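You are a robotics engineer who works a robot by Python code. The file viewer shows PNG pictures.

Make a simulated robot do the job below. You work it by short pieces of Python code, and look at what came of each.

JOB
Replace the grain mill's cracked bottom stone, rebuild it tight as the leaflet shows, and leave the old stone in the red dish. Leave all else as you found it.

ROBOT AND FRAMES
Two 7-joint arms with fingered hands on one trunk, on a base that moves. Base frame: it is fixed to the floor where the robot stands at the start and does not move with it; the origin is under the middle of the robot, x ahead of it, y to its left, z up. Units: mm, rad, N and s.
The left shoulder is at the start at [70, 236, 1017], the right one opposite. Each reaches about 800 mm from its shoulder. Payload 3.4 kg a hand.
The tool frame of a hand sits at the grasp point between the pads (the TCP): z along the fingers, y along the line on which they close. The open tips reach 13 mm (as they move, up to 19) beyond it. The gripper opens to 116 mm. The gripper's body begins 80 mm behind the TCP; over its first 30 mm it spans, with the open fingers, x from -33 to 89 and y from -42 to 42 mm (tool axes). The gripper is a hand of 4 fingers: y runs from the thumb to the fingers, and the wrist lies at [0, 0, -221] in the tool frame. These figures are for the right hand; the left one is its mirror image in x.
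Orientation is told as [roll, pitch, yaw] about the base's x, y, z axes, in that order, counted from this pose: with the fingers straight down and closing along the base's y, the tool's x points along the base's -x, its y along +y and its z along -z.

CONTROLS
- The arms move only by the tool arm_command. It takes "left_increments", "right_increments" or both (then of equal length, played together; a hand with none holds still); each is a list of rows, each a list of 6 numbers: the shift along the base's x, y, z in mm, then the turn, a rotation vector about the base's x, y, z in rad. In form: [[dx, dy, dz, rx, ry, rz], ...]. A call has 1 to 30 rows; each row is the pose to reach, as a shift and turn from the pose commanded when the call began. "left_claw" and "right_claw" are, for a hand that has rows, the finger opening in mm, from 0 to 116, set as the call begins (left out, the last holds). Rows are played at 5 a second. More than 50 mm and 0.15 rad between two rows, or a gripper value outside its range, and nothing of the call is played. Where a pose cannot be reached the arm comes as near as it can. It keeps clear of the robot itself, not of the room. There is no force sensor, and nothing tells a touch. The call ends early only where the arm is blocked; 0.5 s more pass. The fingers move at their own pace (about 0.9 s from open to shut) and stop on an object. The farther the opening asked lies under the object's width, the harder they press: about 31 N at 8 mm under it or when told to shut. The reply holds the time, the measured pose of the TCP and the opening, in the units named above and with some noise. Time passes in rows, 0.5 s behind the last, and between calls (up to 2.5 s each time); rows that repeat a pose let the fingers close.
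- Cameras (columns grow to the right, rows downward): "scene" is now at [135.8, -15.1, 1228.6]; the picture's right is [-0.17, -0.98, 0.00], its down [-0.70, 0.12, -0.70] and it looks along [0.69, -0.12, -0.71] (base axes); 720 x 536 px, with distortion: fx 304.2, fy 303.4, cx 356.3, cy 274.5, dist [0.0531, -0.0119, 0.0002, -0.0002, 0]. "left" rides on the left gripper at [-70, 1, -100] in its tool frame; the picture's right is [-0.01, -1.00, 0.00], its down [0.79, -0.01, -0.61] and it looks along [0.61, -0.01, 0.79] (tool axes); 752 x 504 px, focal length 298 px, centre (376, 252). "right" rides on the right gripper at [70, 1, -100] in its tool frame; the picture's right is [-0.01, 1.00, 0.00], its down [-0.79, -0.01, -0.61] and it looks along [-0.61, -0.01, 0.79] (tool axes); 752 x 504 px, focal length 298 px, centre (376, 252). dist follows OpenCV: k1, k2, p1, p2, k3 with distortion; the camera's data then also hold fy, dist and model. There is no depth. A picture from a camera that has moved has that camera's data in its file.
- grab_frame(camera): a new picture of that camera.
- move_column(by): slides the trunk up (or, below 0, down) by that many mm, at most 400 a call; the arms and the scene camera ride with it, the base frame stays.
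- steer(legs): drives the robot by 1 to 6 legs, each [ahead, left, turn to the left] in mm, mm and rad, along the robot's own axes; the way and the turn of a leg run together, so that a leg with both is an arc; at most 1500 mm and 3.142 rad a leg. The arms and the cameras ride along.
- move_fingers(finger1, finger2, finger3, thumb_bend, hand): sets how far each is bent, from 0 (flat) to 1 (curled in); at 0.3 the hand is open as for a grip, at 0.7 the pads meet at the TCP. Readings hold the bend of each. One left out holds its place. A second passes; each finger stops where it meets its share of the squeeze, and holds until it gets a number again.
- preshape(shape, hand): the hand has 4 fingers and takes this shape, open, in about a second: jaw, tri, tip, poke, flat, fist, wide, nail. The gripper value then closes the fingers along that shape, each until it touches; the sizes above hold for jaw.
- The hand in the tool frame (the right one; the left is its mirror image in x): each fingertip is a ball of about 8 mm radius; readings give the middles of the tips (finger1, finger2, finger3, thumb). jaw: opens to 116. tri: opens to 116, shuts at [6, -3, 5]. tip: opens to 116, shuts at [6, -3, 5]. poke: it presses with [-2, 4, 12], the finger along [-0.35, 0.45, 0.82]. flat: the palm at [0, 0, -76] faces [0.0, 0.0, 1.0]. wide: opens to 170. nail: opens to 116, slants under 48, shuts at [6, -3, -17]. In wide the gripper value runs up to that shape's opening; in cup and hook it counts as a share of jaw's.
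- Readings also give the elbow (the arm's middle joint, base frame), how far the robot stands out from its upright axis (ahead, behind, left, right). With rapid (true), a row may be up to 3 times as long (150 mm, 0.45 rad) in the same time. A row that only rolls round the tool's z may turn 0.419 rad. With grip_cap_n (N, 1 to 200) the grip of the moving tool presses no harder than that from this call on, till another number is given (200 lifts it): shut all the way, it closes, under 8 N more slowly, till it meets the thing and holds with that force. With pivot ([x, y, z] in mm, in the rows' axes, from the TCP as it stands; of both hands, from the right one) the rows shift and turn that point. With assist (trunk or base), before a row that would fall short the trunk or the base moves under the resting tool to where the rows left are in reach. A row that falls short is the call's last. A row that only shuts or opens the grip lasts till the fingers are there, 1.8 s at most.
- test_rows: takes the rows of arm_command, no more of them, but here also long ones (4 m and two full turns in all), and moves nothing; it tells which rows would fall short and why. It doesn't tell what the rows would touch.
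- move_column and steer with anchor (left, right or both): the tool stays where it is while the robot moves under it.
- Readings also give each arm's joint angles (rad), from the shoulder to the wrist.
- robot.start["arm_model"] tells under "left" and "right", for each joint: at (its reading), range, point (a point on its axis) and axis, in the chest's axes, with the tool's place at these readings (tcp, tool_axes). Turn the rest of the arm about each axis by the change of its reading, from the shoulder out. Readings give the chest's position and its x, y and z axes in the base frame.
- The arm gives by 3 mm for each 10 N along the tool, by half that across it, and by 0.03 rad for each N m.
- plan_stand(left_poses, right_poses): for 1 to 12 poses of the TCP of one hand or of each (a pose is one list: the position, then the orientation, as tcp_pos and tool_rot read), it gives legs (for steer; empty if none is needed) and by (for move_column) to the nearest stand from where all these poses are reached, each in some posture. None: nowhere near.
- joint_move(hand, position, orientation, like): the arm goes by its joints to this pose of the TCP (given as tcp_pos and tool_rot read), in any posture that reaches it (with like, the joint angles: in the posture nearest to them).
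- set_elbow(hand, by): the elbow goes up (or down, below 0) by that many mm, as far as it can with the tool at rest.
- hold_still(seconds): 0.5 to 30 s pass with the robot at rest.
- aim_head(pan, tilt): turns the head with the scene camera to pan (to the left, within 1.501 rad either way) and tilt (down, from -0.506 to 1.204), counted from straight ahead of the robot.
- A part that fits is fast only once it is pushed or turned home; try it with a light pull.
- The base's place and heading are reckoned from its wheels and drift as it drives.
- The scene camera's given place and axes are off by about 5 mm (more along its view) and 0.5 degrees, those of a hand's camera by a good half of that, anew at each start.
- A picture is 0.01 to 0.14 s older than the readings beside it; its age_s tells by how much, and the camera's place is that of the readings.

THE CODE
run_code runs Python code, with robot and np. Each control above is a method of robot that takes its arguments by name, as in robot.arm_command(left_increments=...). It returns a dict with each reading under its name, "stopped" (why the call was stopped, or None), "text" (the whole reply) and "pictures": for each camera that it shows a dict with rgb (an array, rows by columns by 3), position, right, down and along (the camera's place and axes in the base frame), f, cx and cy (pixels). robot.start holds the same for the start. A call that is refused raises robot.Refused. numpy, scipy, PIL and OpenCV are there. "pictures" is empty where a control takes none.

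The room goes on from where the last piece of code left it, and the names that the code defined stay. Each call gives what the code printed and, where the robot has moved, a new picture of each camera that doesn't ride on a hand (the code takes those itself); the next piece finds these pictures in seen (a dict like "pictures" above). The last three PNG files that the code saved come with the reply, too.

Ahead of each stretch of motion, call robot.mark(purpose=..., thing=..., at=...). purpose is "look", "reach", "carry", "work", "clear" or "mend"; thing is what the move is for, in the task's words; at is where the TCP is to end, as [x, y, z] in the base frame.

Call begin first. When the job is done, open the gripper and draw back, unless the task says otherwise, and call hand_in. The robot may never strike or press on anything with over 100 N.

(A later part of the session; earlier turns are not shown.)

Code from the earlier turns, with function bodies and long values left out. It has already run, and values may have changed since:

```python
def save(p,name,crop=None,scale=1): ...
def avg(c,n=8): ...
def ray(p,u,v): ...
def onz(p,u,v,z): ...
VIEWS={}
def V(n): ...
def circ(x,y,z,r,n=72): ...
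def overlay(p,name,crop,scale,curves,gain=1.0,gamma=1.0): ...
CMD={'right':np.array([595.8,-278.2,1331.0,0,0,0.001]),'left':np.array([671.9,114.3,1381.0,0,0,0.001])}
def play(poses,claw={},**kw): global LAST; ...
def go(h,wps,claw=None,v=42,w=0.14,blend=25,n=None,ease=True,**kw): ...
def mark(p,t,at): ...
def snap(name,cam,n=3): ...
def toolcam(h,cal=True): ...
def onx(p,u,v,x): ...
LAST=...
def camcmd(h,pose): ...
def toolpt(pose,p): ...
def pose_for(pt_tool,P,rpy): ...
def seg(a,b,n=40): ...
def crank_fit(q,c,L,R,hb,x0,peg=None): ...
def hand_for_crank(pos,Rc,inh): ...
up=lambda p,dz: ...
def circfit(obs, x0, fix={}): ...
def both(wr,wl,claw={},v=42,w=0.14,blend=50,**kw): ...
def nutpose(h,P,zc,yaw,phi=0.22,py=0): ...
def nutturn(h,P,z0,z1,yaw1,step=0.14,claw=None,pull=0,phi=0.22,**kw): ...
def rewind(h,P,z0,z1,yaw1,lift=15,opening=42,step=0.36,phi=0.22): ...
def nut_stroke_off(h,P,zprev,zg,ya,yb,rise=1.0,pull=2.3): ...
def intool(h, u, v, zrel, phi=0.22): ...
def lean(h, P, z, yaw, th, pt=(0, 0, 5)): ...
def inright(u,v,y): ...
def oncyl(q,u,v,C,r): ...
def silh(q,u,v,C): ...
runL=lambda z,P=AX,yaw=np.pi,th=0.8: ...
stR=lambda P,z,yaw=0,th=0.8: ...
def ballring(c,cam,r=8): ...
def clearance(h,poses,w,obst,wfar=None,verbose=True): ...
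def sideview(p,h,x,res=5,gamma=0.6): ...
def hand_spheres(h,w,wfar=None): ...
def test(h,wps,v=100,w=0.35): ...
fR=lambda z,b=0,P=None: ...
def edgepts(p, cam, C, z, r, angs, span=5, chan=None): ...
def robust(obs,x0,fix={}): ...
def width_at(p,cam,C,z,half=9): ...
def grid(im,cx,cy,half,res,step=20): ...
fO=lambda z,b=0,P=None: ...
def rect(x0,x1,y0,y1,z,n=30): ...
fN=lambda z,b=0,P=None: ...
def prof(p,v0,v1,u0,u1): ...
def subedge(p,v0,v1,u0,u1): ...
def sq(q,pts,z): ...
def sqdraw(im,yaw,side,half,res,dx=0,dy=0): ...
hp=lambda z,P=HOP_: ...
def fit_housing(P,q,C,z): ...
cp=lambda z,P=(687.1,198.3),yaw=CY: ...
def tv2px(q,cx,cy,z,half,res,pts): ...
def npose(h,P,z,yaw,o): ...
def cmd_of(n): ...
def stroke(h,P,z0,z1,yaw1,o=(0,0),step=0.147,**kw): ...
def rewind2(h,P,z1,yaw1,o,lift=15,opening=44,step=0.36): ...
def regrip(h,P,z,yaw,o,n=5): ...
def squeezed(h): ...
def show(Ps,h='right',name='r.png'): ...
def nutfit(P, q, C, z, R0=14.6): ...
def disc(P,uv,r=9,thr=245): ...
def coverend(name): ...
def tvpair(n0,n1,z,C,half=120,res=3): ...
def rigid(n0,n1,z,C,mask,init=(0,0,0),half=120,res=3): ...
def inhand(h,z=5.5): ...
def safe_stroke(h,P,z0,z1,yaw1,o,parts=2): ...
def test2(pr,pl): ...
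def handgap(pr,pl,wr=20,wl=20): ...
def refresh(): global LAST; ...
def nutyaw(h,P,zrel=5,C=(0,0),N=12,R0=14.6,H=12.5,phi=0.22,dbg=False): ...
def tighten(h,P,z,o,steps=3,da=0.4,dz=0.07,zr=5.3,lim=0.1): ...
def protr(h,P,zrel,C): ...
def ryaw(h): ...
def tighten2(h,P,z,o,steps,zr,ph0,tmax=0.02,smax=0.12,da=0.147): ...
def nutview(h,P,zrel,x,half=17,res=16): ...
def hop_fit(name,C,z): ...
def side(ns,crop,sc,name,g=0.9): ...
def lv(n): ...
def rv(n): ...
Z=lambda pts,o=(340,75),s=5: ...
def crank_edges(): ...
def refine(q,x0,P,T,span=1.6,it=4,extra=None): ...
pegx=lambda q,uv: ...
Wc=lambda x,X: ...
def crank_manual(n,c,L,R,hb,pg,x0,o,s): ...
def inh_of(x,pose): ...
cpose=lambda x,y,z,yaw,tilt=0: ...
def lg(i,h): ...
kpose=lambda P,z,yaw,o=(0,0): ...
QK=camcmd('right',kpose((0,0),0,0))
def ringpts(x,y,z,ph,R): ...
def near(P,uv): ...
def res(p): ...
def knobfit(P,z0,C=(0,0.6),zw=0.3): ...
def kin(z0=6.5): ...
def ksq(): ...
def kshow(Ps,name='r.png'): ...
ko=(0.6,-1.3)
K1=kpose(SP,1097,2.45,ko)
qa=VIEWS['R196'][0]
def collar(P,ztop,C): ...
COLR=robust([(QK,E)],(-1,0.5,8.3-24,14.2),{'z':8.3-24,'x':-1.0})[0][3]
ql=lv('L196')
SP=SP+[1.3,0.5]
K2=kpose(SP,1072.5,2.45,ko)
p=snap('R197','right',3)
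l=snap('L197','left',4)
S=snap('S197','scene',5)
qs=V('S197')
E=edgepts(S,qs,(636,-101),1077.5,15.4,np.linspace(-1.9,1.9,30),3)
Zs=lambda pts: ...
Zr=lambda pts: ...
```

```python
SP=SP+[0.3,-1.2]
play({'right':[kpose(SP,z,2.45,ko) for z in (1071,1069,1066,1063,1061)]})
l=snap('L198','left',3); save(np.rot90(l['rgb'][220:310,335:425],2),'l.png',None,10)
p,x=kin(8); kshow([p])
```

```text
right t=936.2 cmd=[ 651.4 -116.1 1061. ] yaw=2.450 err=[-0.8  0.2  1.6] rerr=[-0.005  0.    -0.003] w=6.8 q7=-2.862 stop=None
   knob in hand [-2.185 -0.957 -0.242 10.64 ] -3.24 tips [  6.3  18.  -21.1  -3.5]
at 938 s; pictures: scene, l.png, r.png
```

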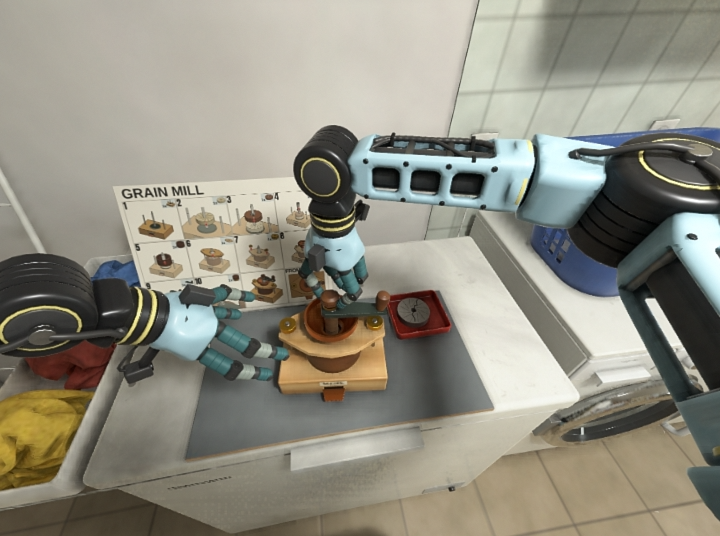

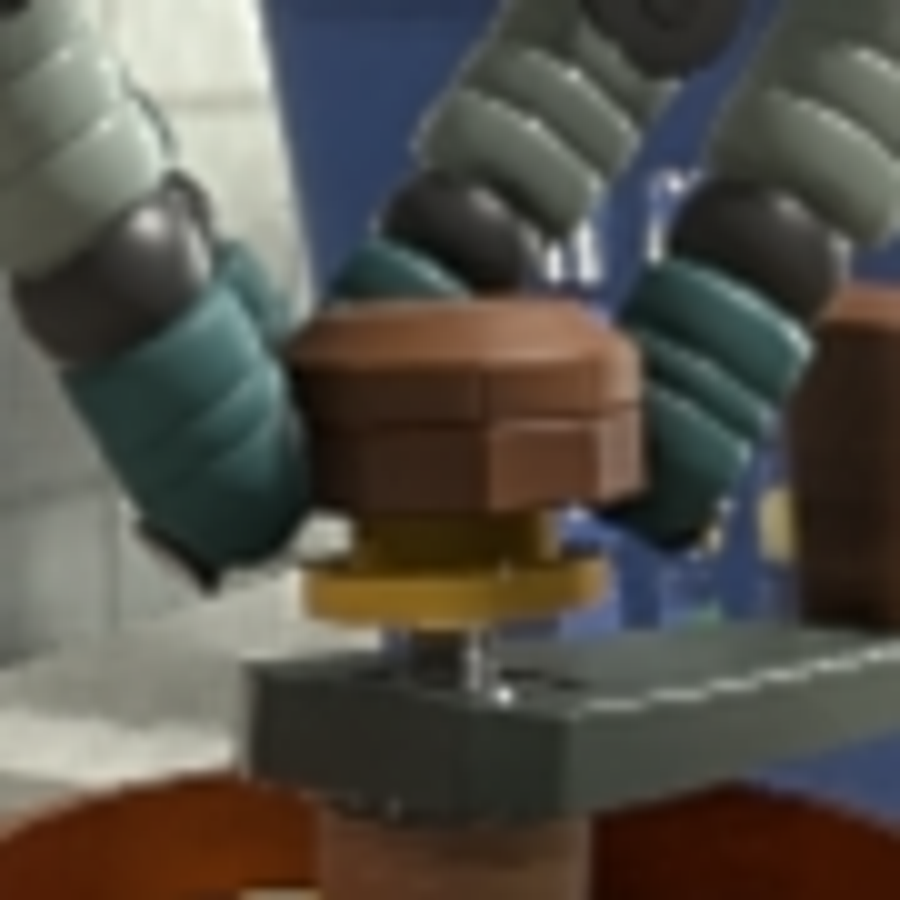

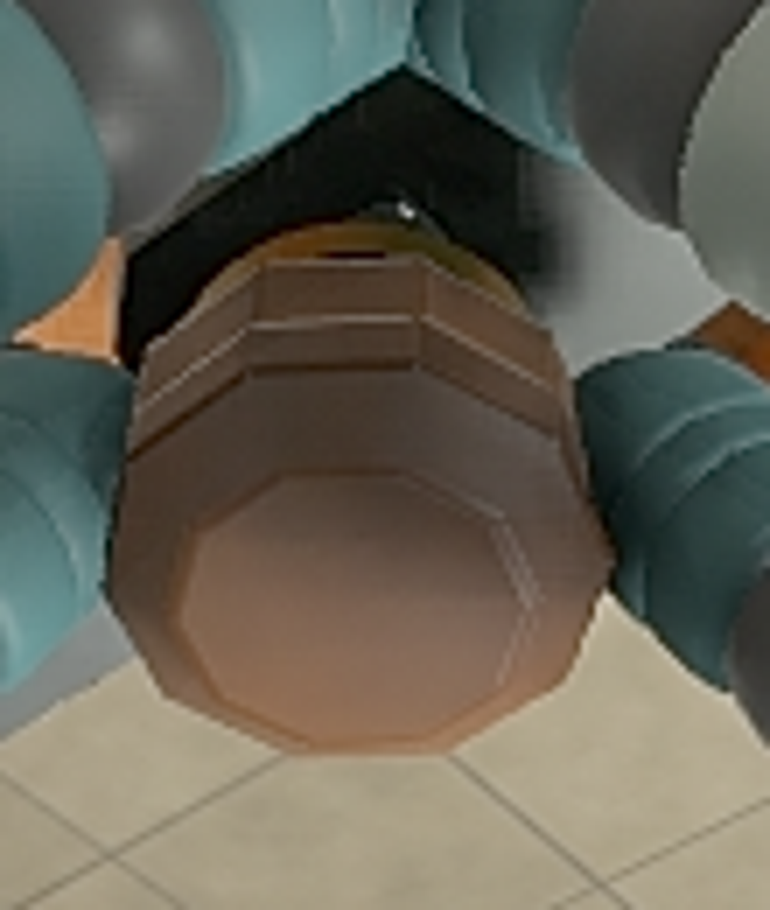

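```python
def kin(z0=6.5,zw=40):
    p=avg('right',2); x,s=knobfit(p,z0,zw=zw); t=np.array(LAST['right_fingertips']); print('   knob in hand',x,s,'tips',t[:,1]); return p,x
def kstroke(z0,z1,yaw1,P0,P1,o,step=0.147,pre=[]):
    y0=CMD['right'][5]; n=int(np.ceil(abs(yaw1-y0)/step-1e-6))
    return play({'right':pre+[kpose(P0+(P1-P0)*i/n,z0+(z1-z0)*i/n,y0+(yaw1-y0)*i/n,o) for i in range(1,n+1)]})
def lside(name,fn='l.png'):
    l=snap(name,'left',3); return np.rot90(l['rgb'][220:310,335:425],2)
SP2=np.array([636.2,-102.4])
mark('work','knob',kpose(SP2,1056.5,-3.4,ko))
kstroke(1057.5,1057.2,0.7,SP,SP2,ko,pre=[kpose(SP,z,2.45,ko) for z in (1059,1057.5)])
p,x=kin(8); kshow([p]); save(lside('L199'),'l.png',None,10)
```

```text
right t=941.6 cmd=[ 620.4 -114.  1057.2] yaw=0.700 err=[-0.1  1.4  1.5] rerr=[-0.     0.004 -0.003] w=6.6 q7=-1.033 stop=None
   knob in hand [ 1.129 -0.618 -0.262  8.389] -3.44 tips [  6.3  18.  -20.   -3.5]
at 944 s; pictures: scene, r.png, l.png
```

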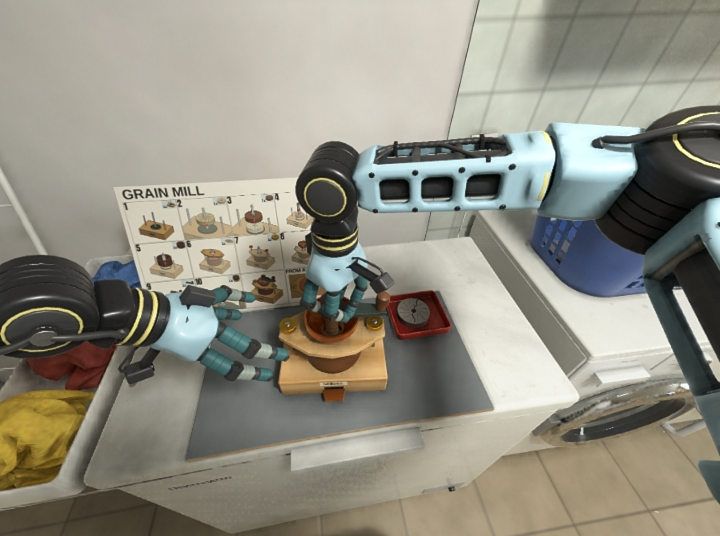

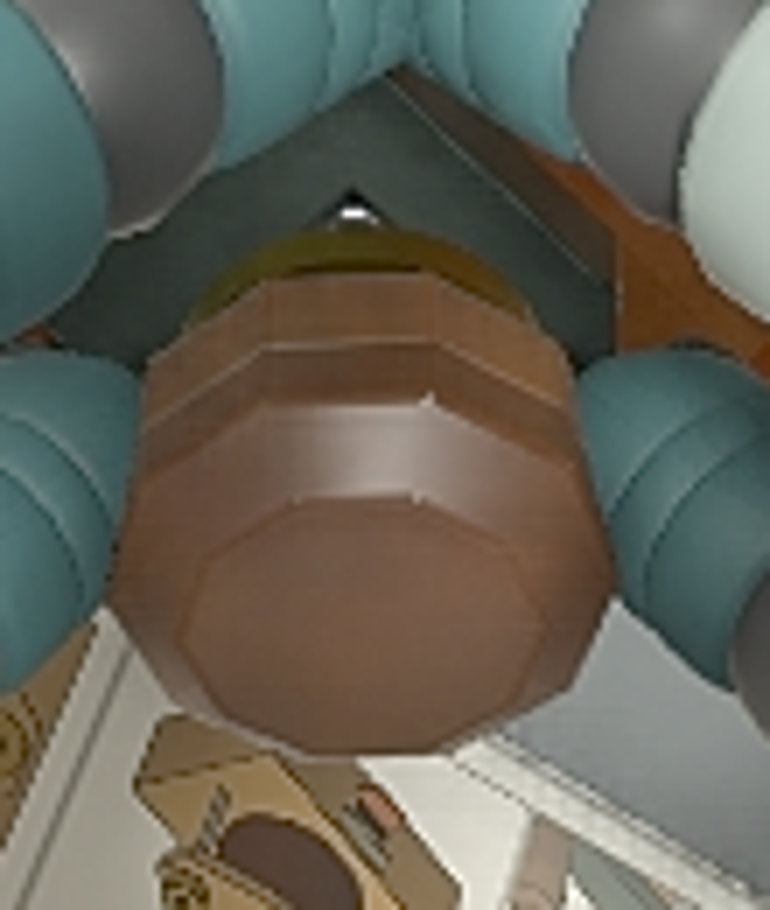

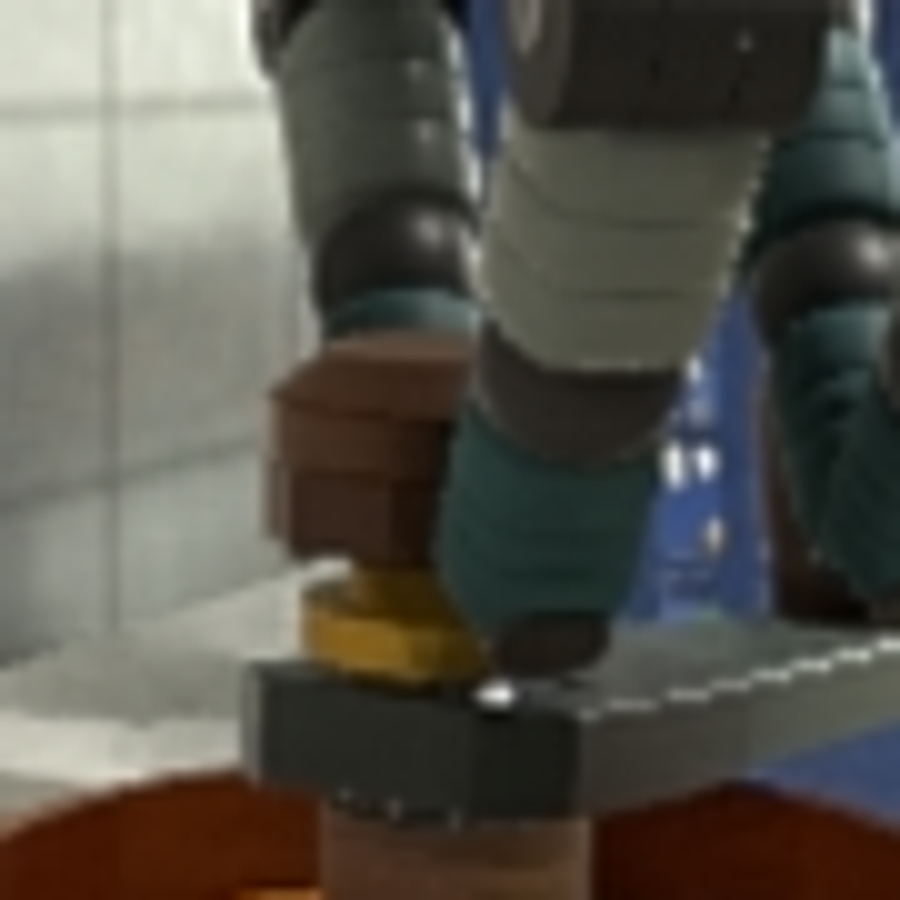

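```python
kstroke(1057.2,1056.9,-1.4,SP2,SP2,ko)
p1,x=kin(8.2); ims=[lside('L200')]
ok=abs(x[0])<2.2 and ksq()
if ok:
    kstroke(1056.9,1056.6,-3.4,SP2,SP2,ko)
    p2,x=kin(8.2); ims.append(lside('L201')); kshow([p1,p2])
else: kshow([p1])
save(np.hstack(ims),'l.png',None,8)
```

```text
right t=949.8 cmd=[ 634.1  -82.9 1056.9] yaw=-1.400 err=[-0.3  1.2 -0.1] rerr=[-0.001  0.008 -0.003] w=6.6 q7=1.005 stop=None
   knob in hand [ 0.965 -1.001 -0.301  8.355] -3.29 tips [  6.3  18.  -19.6  -3.5]
right t=955.6 cmd=[ 654.8 -108.7 1056.6] yaw=-3.400 err=[-0.1  1.   1.4] rerr=[0.004 0.002 0.001] w=6.4 q7=2.81 stop=None
   knob in hand [ 1.443 -0.802  0.304  8.293] -3.7 tips [  6.3  18.  -19.6  -3.5]
at 958 s; pictures: scene, r.png, l.png
```

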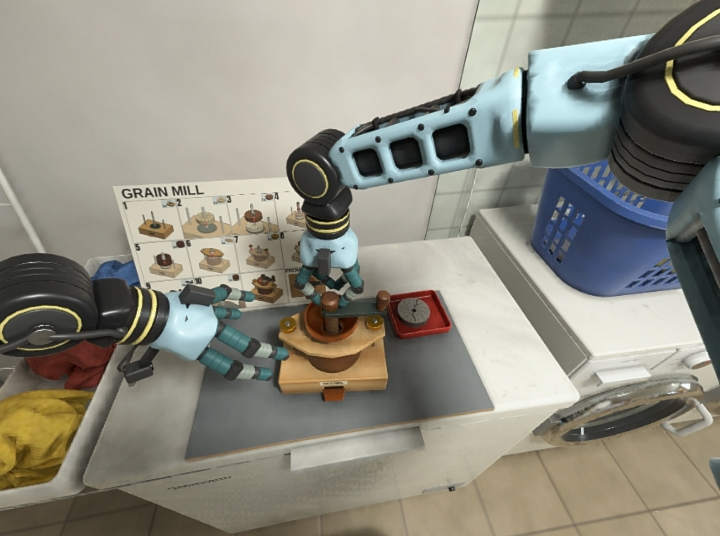

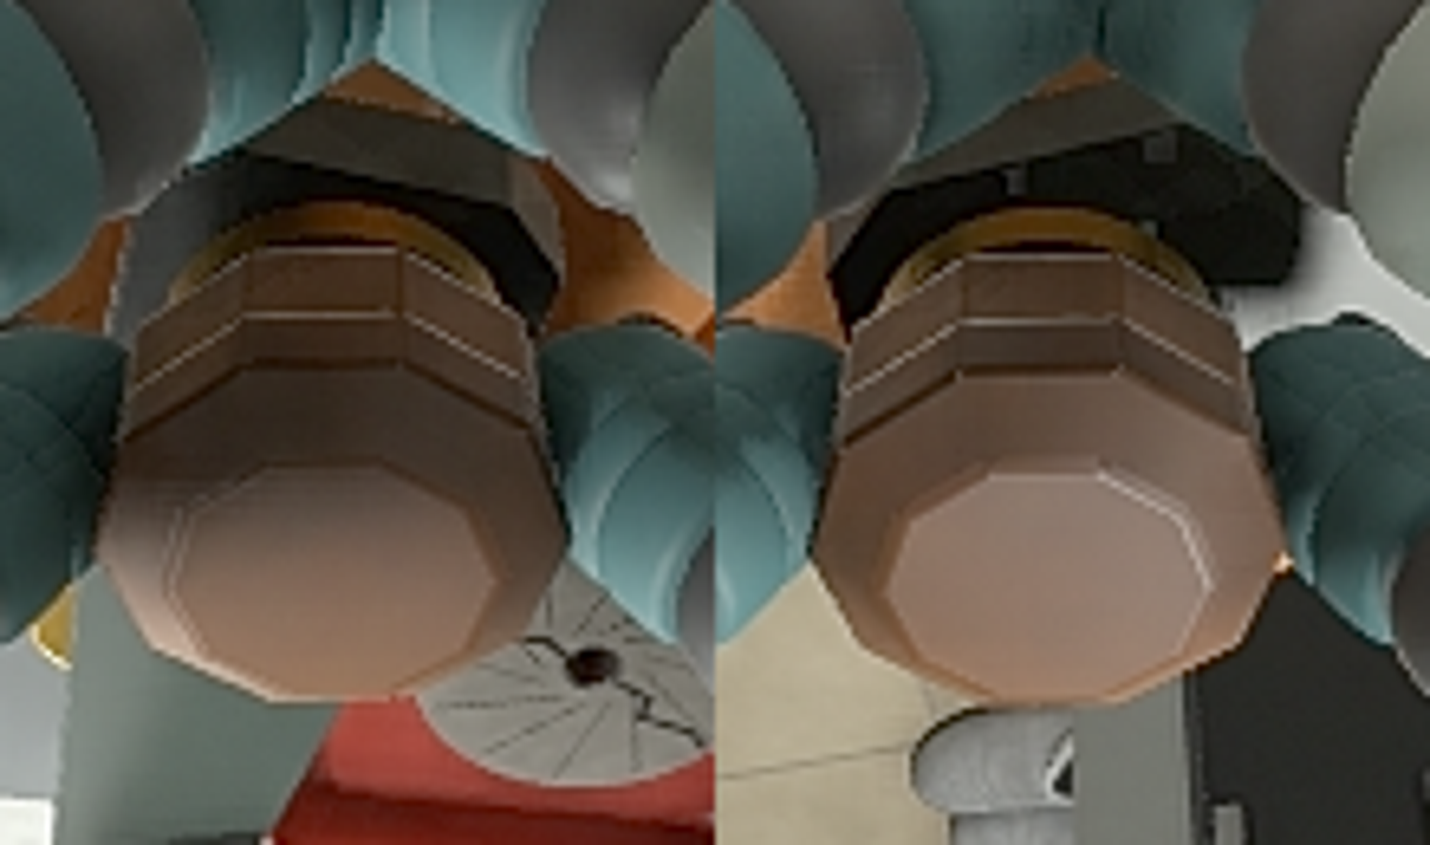

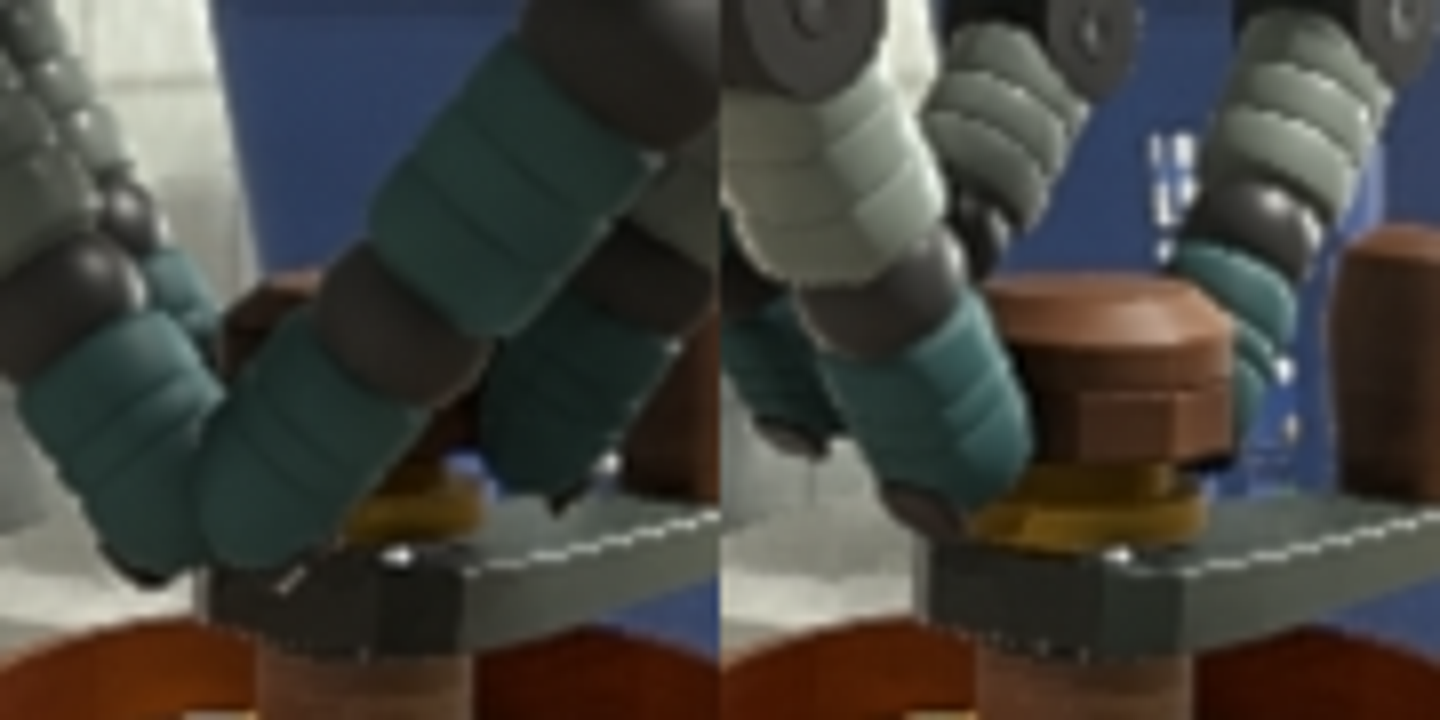

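```python
def krewind(z1,yaw1,P,o,step=0.36,opening=46):
    c0=CMD['right'].copy(); y0=c0[5]; z0=c0[2]
    play({'right':[c0]*2},{'right':opening})
    n=int(np.ceil(abs(yaw1-y0)/step))+1
    wt=np.ones(n); wt[0]=wt[-1]=0.5; s=np.cumsum(wt)/wt.sum()
    return play({'right':[kpose(P,z0+(z1-z0)*min(1,si*4),y0+(yaw1-y0)*si,o) for si in s]},rapid=True)
ko2=(-0.3,0.0)
krewind(1059.5,2.27,SP2,ko2)
p,x=kin(6.5,3); kshow([p]); save(lside('L202'),'l.png',None,10)
```

```text
right t=961.2 cmd=[ 654.8 -108.7 1056.6] yaw=-3.400 err=[0.1 0.7 1. ] rerr=[ 0.003  0.001 -0.   ] w=46.2 q7=2.808 stop=None
right t=965.3 cmd=[ 648.2 -116.7 1059.5] yaw=2.270 err=[ 0.9 -0.2  0.3] rerr=[ 0.  0. -0.] w=46.2 q7=-2.676 stop=None
   knob in hand [0.435 0.018 0.298 7.473] -3.33 tips [ 31.   31.3 -31.  -31. ]
at 965 s; pictures: scene, r.png, l.png
```

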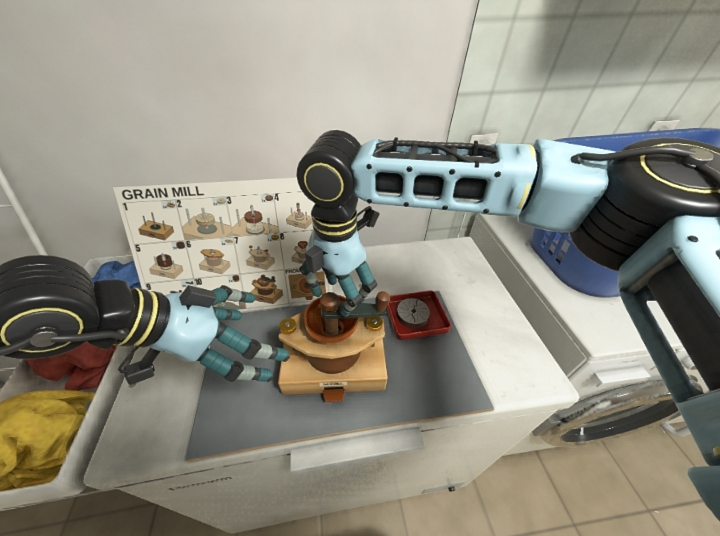

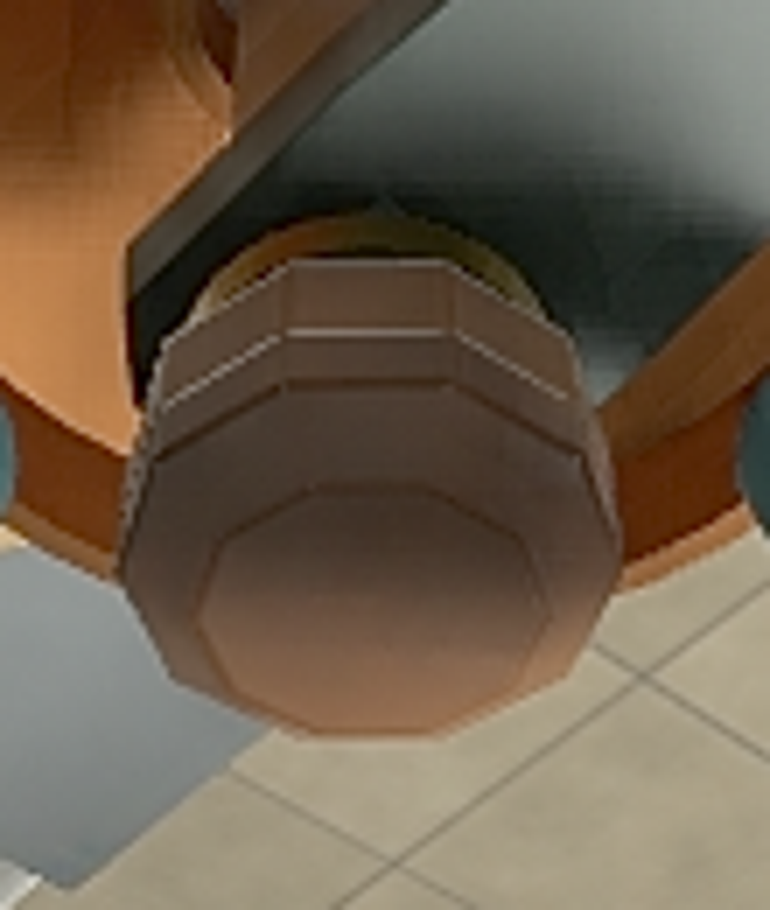

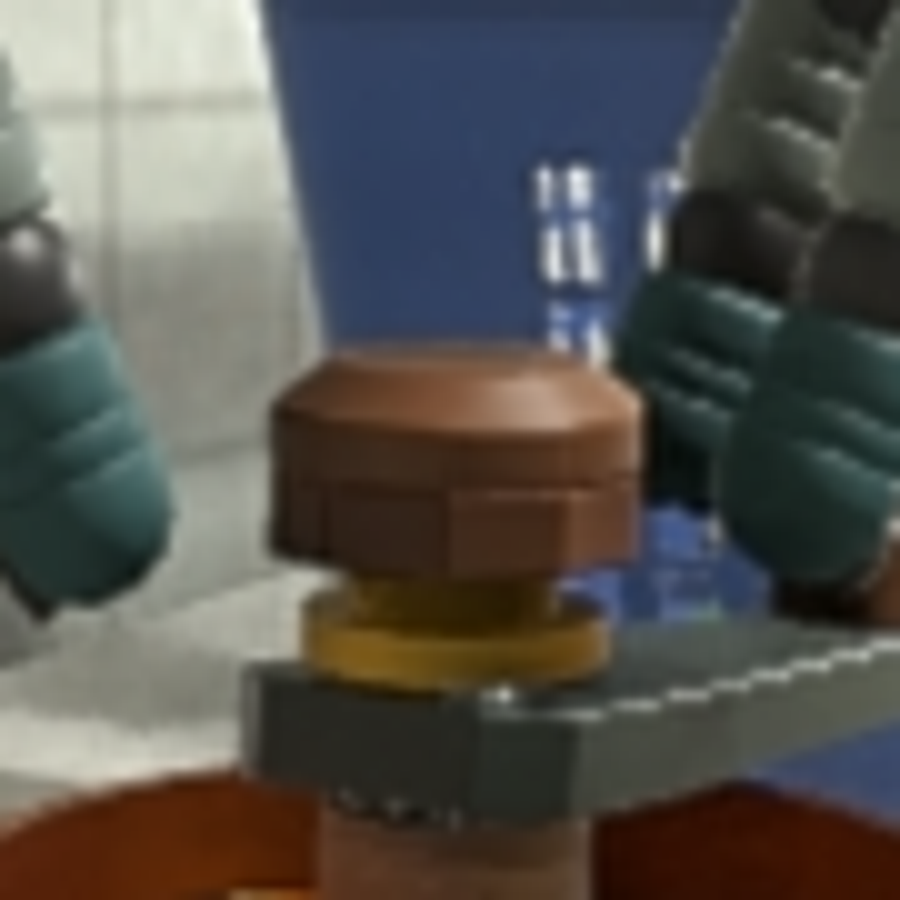

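```python
ko2=(-0.8,0.0)
def kturn(z0,z1,yaws,o,zr,name):
    y0=CMD['right'][5]; k=kpose(SP2,z0,y0,o)
    mark('work','knob',kpose(SP2,z1,yaws[-1],o))
    play({'right':[k]*7},{'right':0})
    p,x=kin(zr); pics=[p]; zz=lambda y:z0+(z1-z0)*(y-y0)/(yaws[-1]-y0)
    for y in yaws:
        if not (ksq() and -3<x[0]<2): print('grip not good'); break
        kstroke(zz(CMD['right'][5]),zz(y),y,SP2,SP2,o)
        p,x=kin(zr); pics.append(p)
    kshow(pics); save(lside(name),'l.png',None,10)
kturn(1059.7,1058.5,[0.4,-1.5,-3.4],ko2,7.2,'L203')
```

```text
right t=971.6 cmd=[ 647.9 -116.3 1059.7] yaw=2.270 err=[-0.1 -0.8 -1.1] rerr=[-0.003  0.001 -0.002] w=5.5 q7=-2.669 stop=None
   knob in hand [ 0.544 -0.074  0.299  7.522] -3.29 tips [  7.1  18.6 -19.8  -3.1]
right t=974.7 cmd=[ 619.4 -109.5 1059.3] yaw=0.400 err=[-0.4  1.2  0.2] rerr=[-0.002  0.008 -0.   ] w=5.4 q7=-0.731 stop=None
   knob in hand [ 0.309 -0.075 -0.28   7.422] -3.37 tips [  7.1  18.6 -19.8  -3.1]
right t=977.7 cmd=[ 634.9  -84.2 1058.9] yaw=-1.500 err=[-0.7  1.3 -0.3] rerr=[ 0.01   0.001 -0.001] w=5.4 q7=1.108 stop=None
   knob in hand [ 0.93  -0.11  -0.257  7.147] -3.41 tips [  7.1  18.6 -19.8  -3.1]
right t=980.7 cmd=[ 653.8 -107.1 1058.5] yaw=-3.400 err=[ 1.1 -0.2 -1.2] rerr=[0.002 0.004 0.004] w=5.4 q7=2.826 stop=None
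   knob in hand [ 1.014 -0.04  -0.256  7.395] -3.74 tips [  7.1  18.6 -19.8  -3.1]
at 983 s; pictures: scene, r.png, l.png
```

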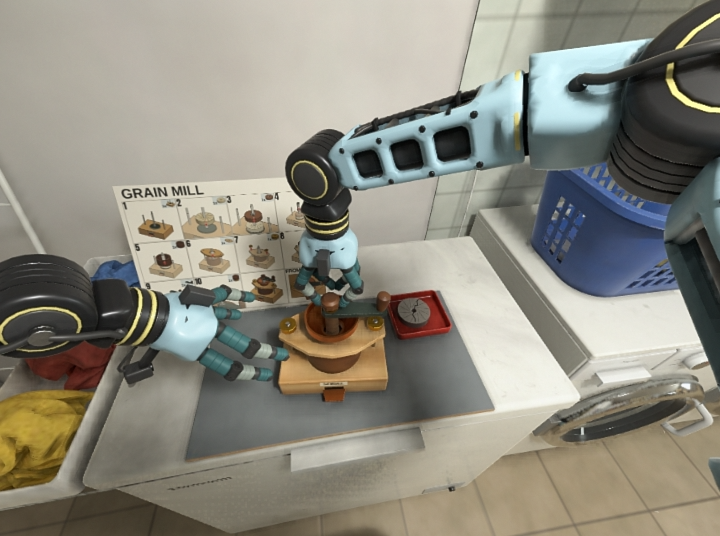

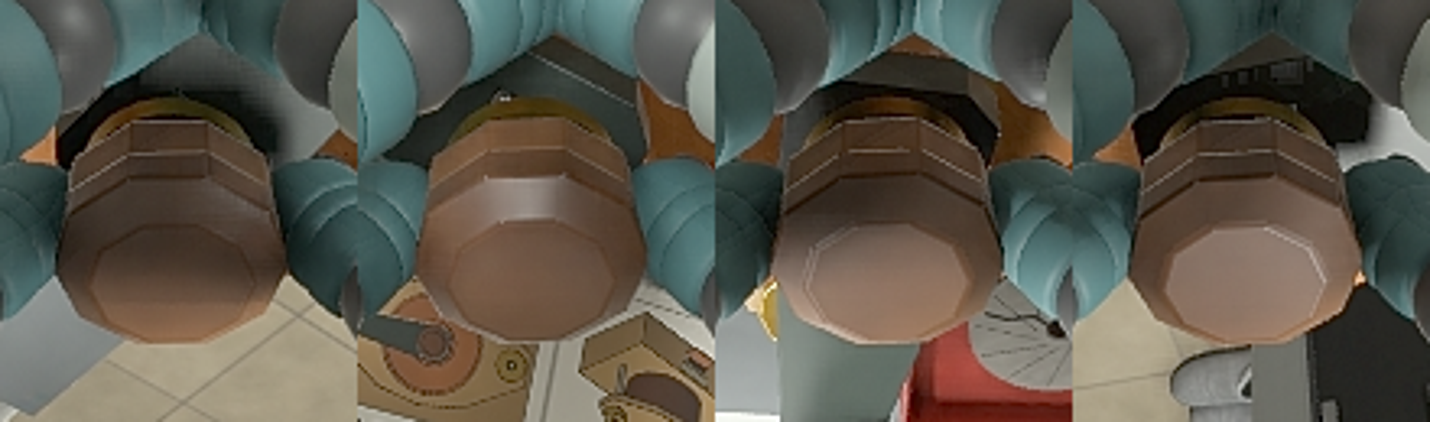

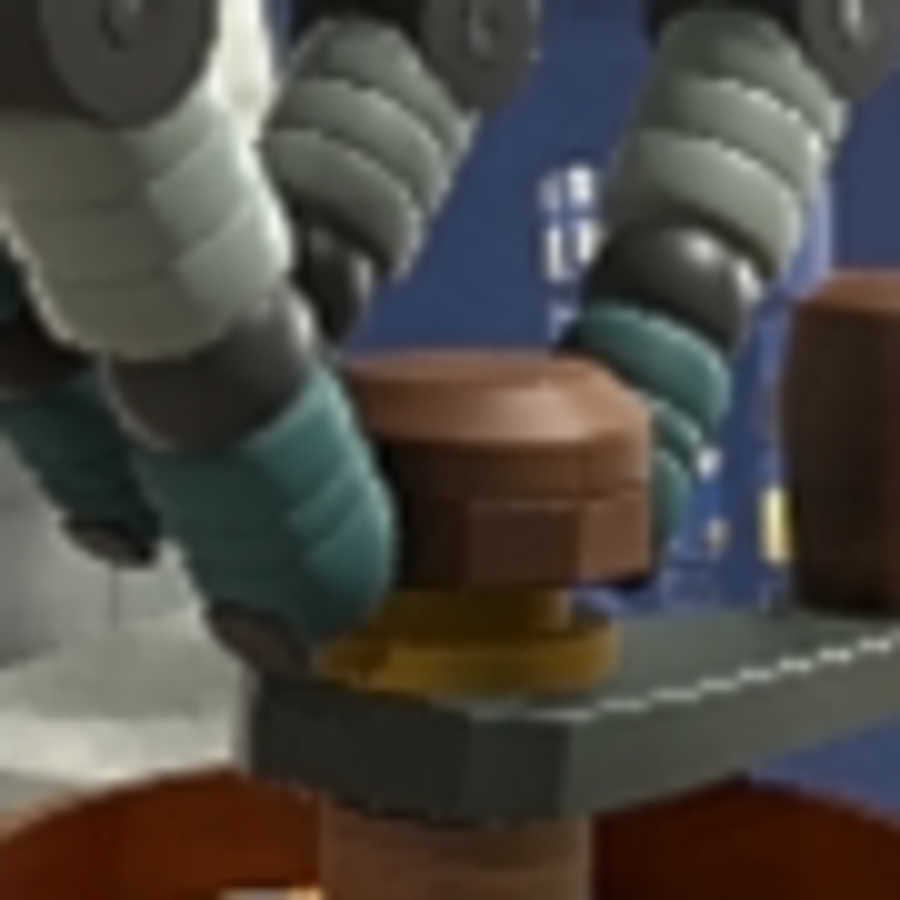

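```python
mark('work','knob',kpose(SP2,1058.5,2.33,ko2))
ko2=(-1.2,0.0)
krewind(1058.6,2.33,SP2,ko2)
p,x=kin(7.3,3); l0=lside('L204')
if abs(x[0])<1.3 and abs(x[1])<1.5 and abs((x[2]-0.3+0.314)%0.628-0.314)<0.08:
    kturn(1058.6,1057.45,[0.4,-1.5,-3.4],ko2,7.3,'L205')
else: kshow([p]); save(l0,'l.png',None,10)
```

```text
right t=984.8 cmd=[ 653.8 -107.1 1058.5] yaw=-3.400 err=[-0.1 -0.1  1.3] rerr=[-0.001  0.001 -0.001] w=46.5 q7=2.826 stop=None
right t=988.7 cmd=[ 648.5 -115.3 1058.6] yaw=2.330 err=[ 0.4 -0.8  0.5] rerr=[-0.005  0.001 -0.004] w=46.2 q7=-2.731 stop=None
   knob in hand [-1.837  0.276  0.3    7.445] -3.33 tips [ 31.6  32.5 -30.4 -30.7]
at 989 s; pictures: scene, r.png, l.png
```

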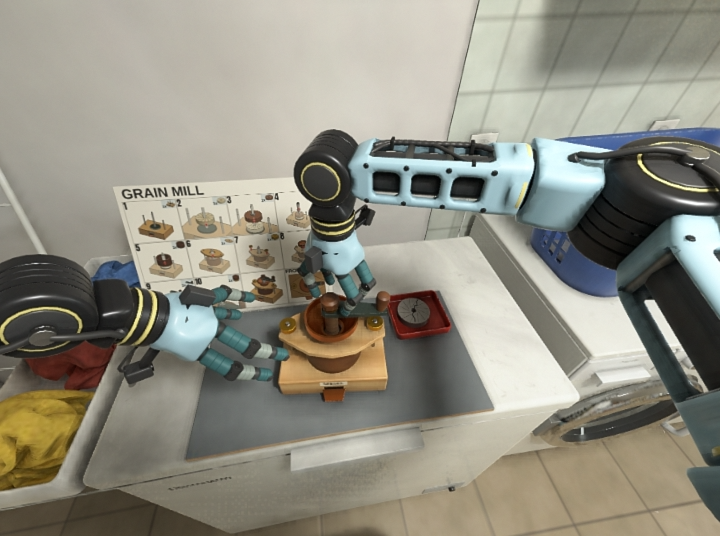

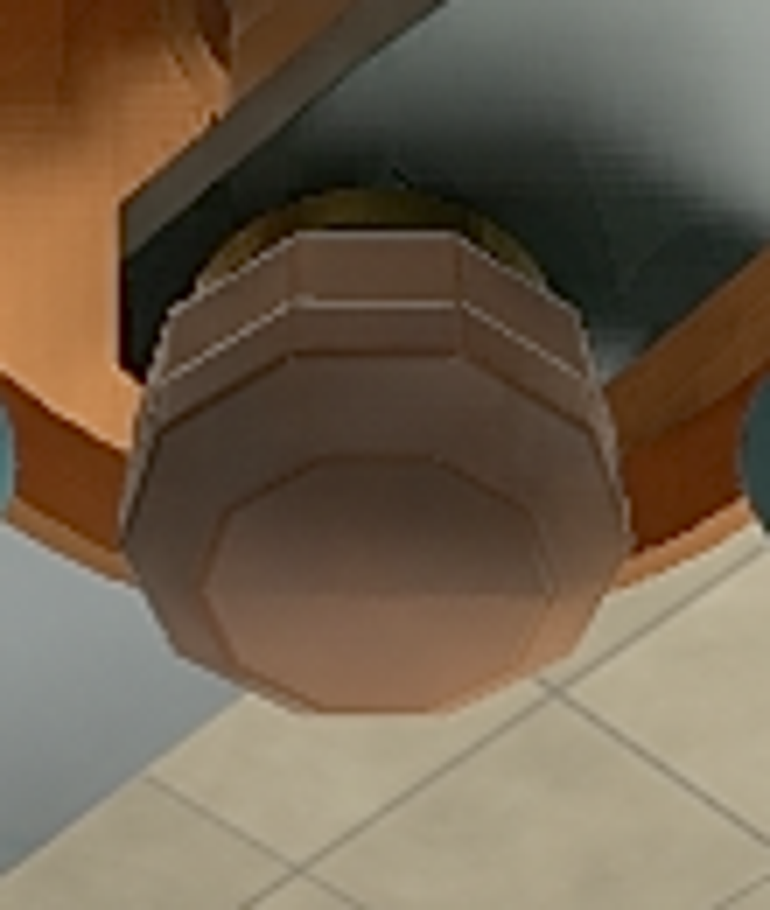

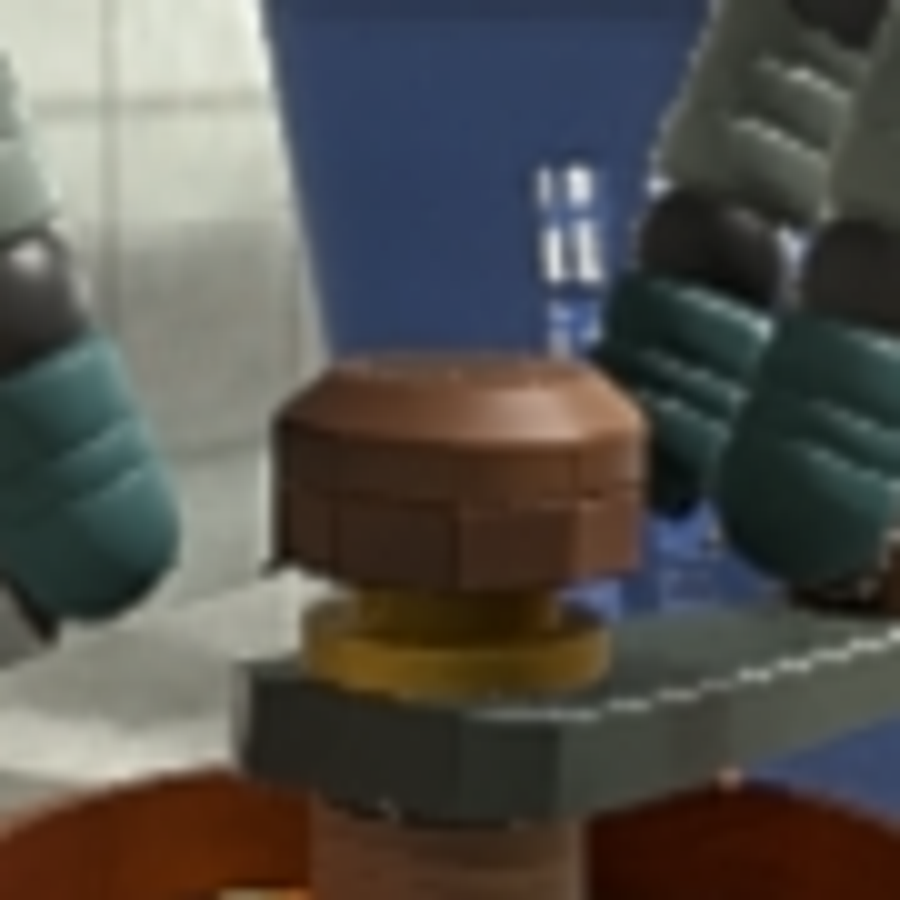

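```python
ko2=(-0.4,0.0)
def kturn(z0,z1,yaws,o,zr,name,lagmax=0.12):
    y0=CMD['right'][5]; k=kpose(SP2,z0,y0,o)
    mark('work','knob',kpose(SP2,z1,yaws[-1],o))
    play({'right':[k]*7},{'right':0})
    p,x=kin(zr); pics=[p]; zz=lambda y:z0+(z1-z0)*(y-y0)/(yaws[-1]-y0); ph=x[2]
    for y in yaws:
        lag=(x[2]-ph+0.2)%0.628-0.2
        if not (ksq() and -3<x[0]<2 and lag<lagmax and ryaw('right')<0.009): print('stop: lag',lag); break
        kstroke(zz(CMD['right'][5]),zz(y),y,SP2,SP2,o)
        p,x=kin(zr); pics.append(p)
    kshow(pics); save(lside(name),'l.png',None,10)
kturn(1058.8,1057.65,[0.6,-0.9,-2.2,-3.4],ko2,7.4,'L205')
```

```text
right t=995.0 cmd=[ 649.  -115.9 1058.8] yaw=2.330 err=[ 1.2  0.6 -0.3] rerr=[-0.007  0.    -0.005] w=6.0 q7=-2.73 stop=None
   knob in hand [-0.081  0.634 -0.248  7.356] -3.39 tips [  6.3  21.3 -19.8  -3.1]
right t=999.4 cmd=[ 620.8 -112.9 1058.5] yaw=0.600 err=[-1.2  0.2 -0.4] rerr=[ 0.002  0.005 -0.001] w=6.0 q7=-0.934 stop=None
   knob in hand [-0.173  0.727 -0.235  7.255] -3.31 tips [  6.3  21.3 -19.8  -3.1]
right t=1003.9 cmd=[ 624.6  -87.8 1058.2] yaw=-0.900 err=[-1.   1.7  0.2] rerr=[ 0.003 -0.    -0.004] w=6.0 q7=0.557 stop=None
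   knob in hand [-0.333  0.426 -0.193  7.317] -3.68 tips [  6.3  21.3 -19.8  -3.1]
right t=1006.2 cmd=[ 647.1  -87.4 1057.9] yaw=-2.200 err=[ 0.3  0.6 -0.3] rerr=[ 0.003 -0.002 -0.001] w=6.0 q7=1.74 stop=None
   knob in hand [ 0.302  0.278 -0.209  7.115] -3.83 tips [  6.3  21.3 -19.8  -3.1]
right t=1008.5 cmd=[ 654.2 -107.2 1057.6] yaw=-3.400 err=[-0.6  1.2  0.1] rerr=[ 0.     0.004 -0.002] w=6.0 q7=2.829 stop=None
   knob in hand [ 0.616  0.48  -0.174  7.215] -3.79 tips [  6.3  21.3 -19.8  -3.1]
at 1008 s; pictures: scene, r.png, l.png
```

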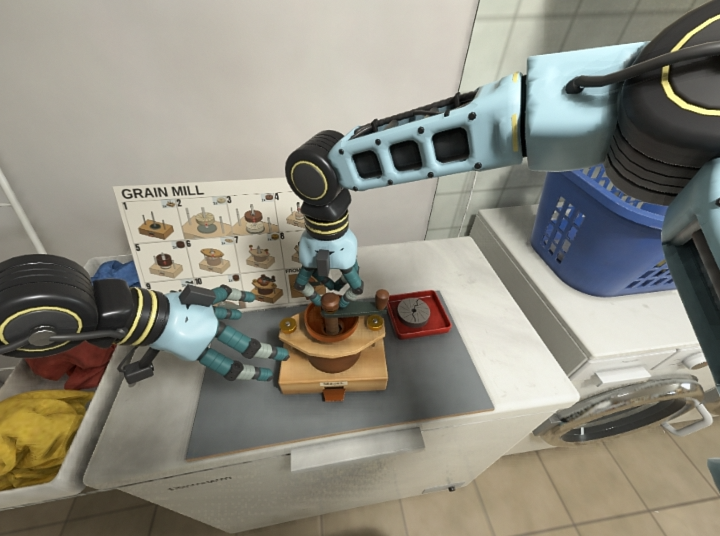

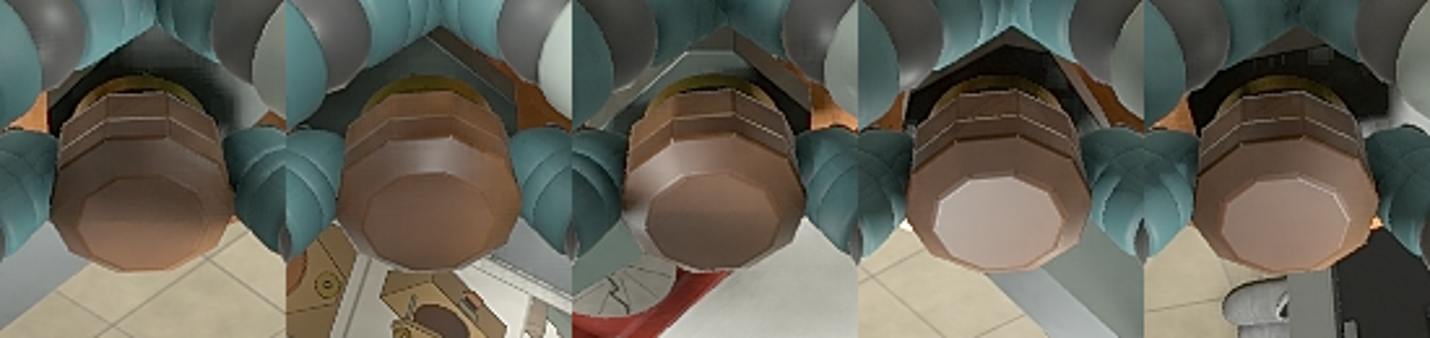

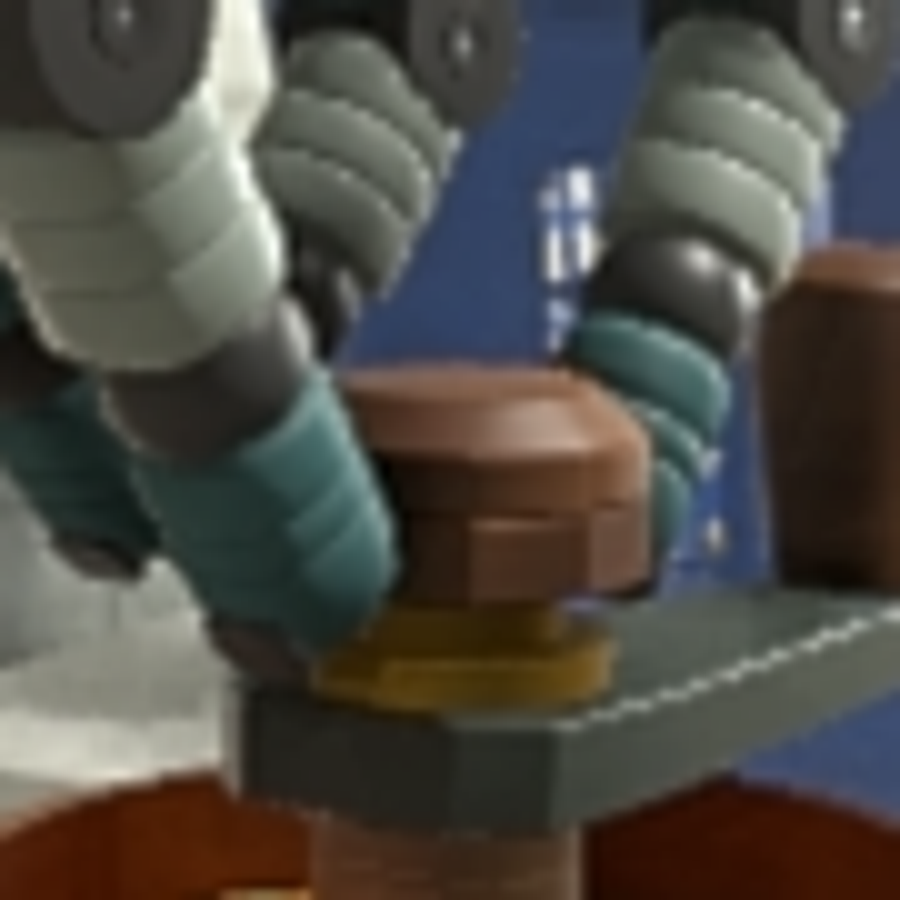

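```python
mark('work','knob',kpose(SP2,1057.8,2.45,ko2))
krewind(1057.8,2.45,SP2,ko2)
p,x=kin(7.2,3); l0=lside('L206'); kshow([p]); save(l0,'l.png',None,10)
```

```text
right t=1009.8 cmd=[ 654.2 -107.2 1057.6] yaw=-3.400 err=[ 0.4 -0.2  1.2] rerr=[-0.     0.002 -0.001] w=45.5 q7=2.826 stop=None
right t=1014.0 cmd=[ 650.5 -114.3 1057.8] yaw=2.450 err=[0.7 0.1 0.9] rerr=[-0.001 -0.     0.006] w=45.5 q7=-2.866 stop=None
   knob in hand [-0.039  0.453  0.203  6.637] -3.35 tips [ 30.1  30.1 -30.7 -30.7]
at 1014 s; pictures: scene, r.png, l.png
```

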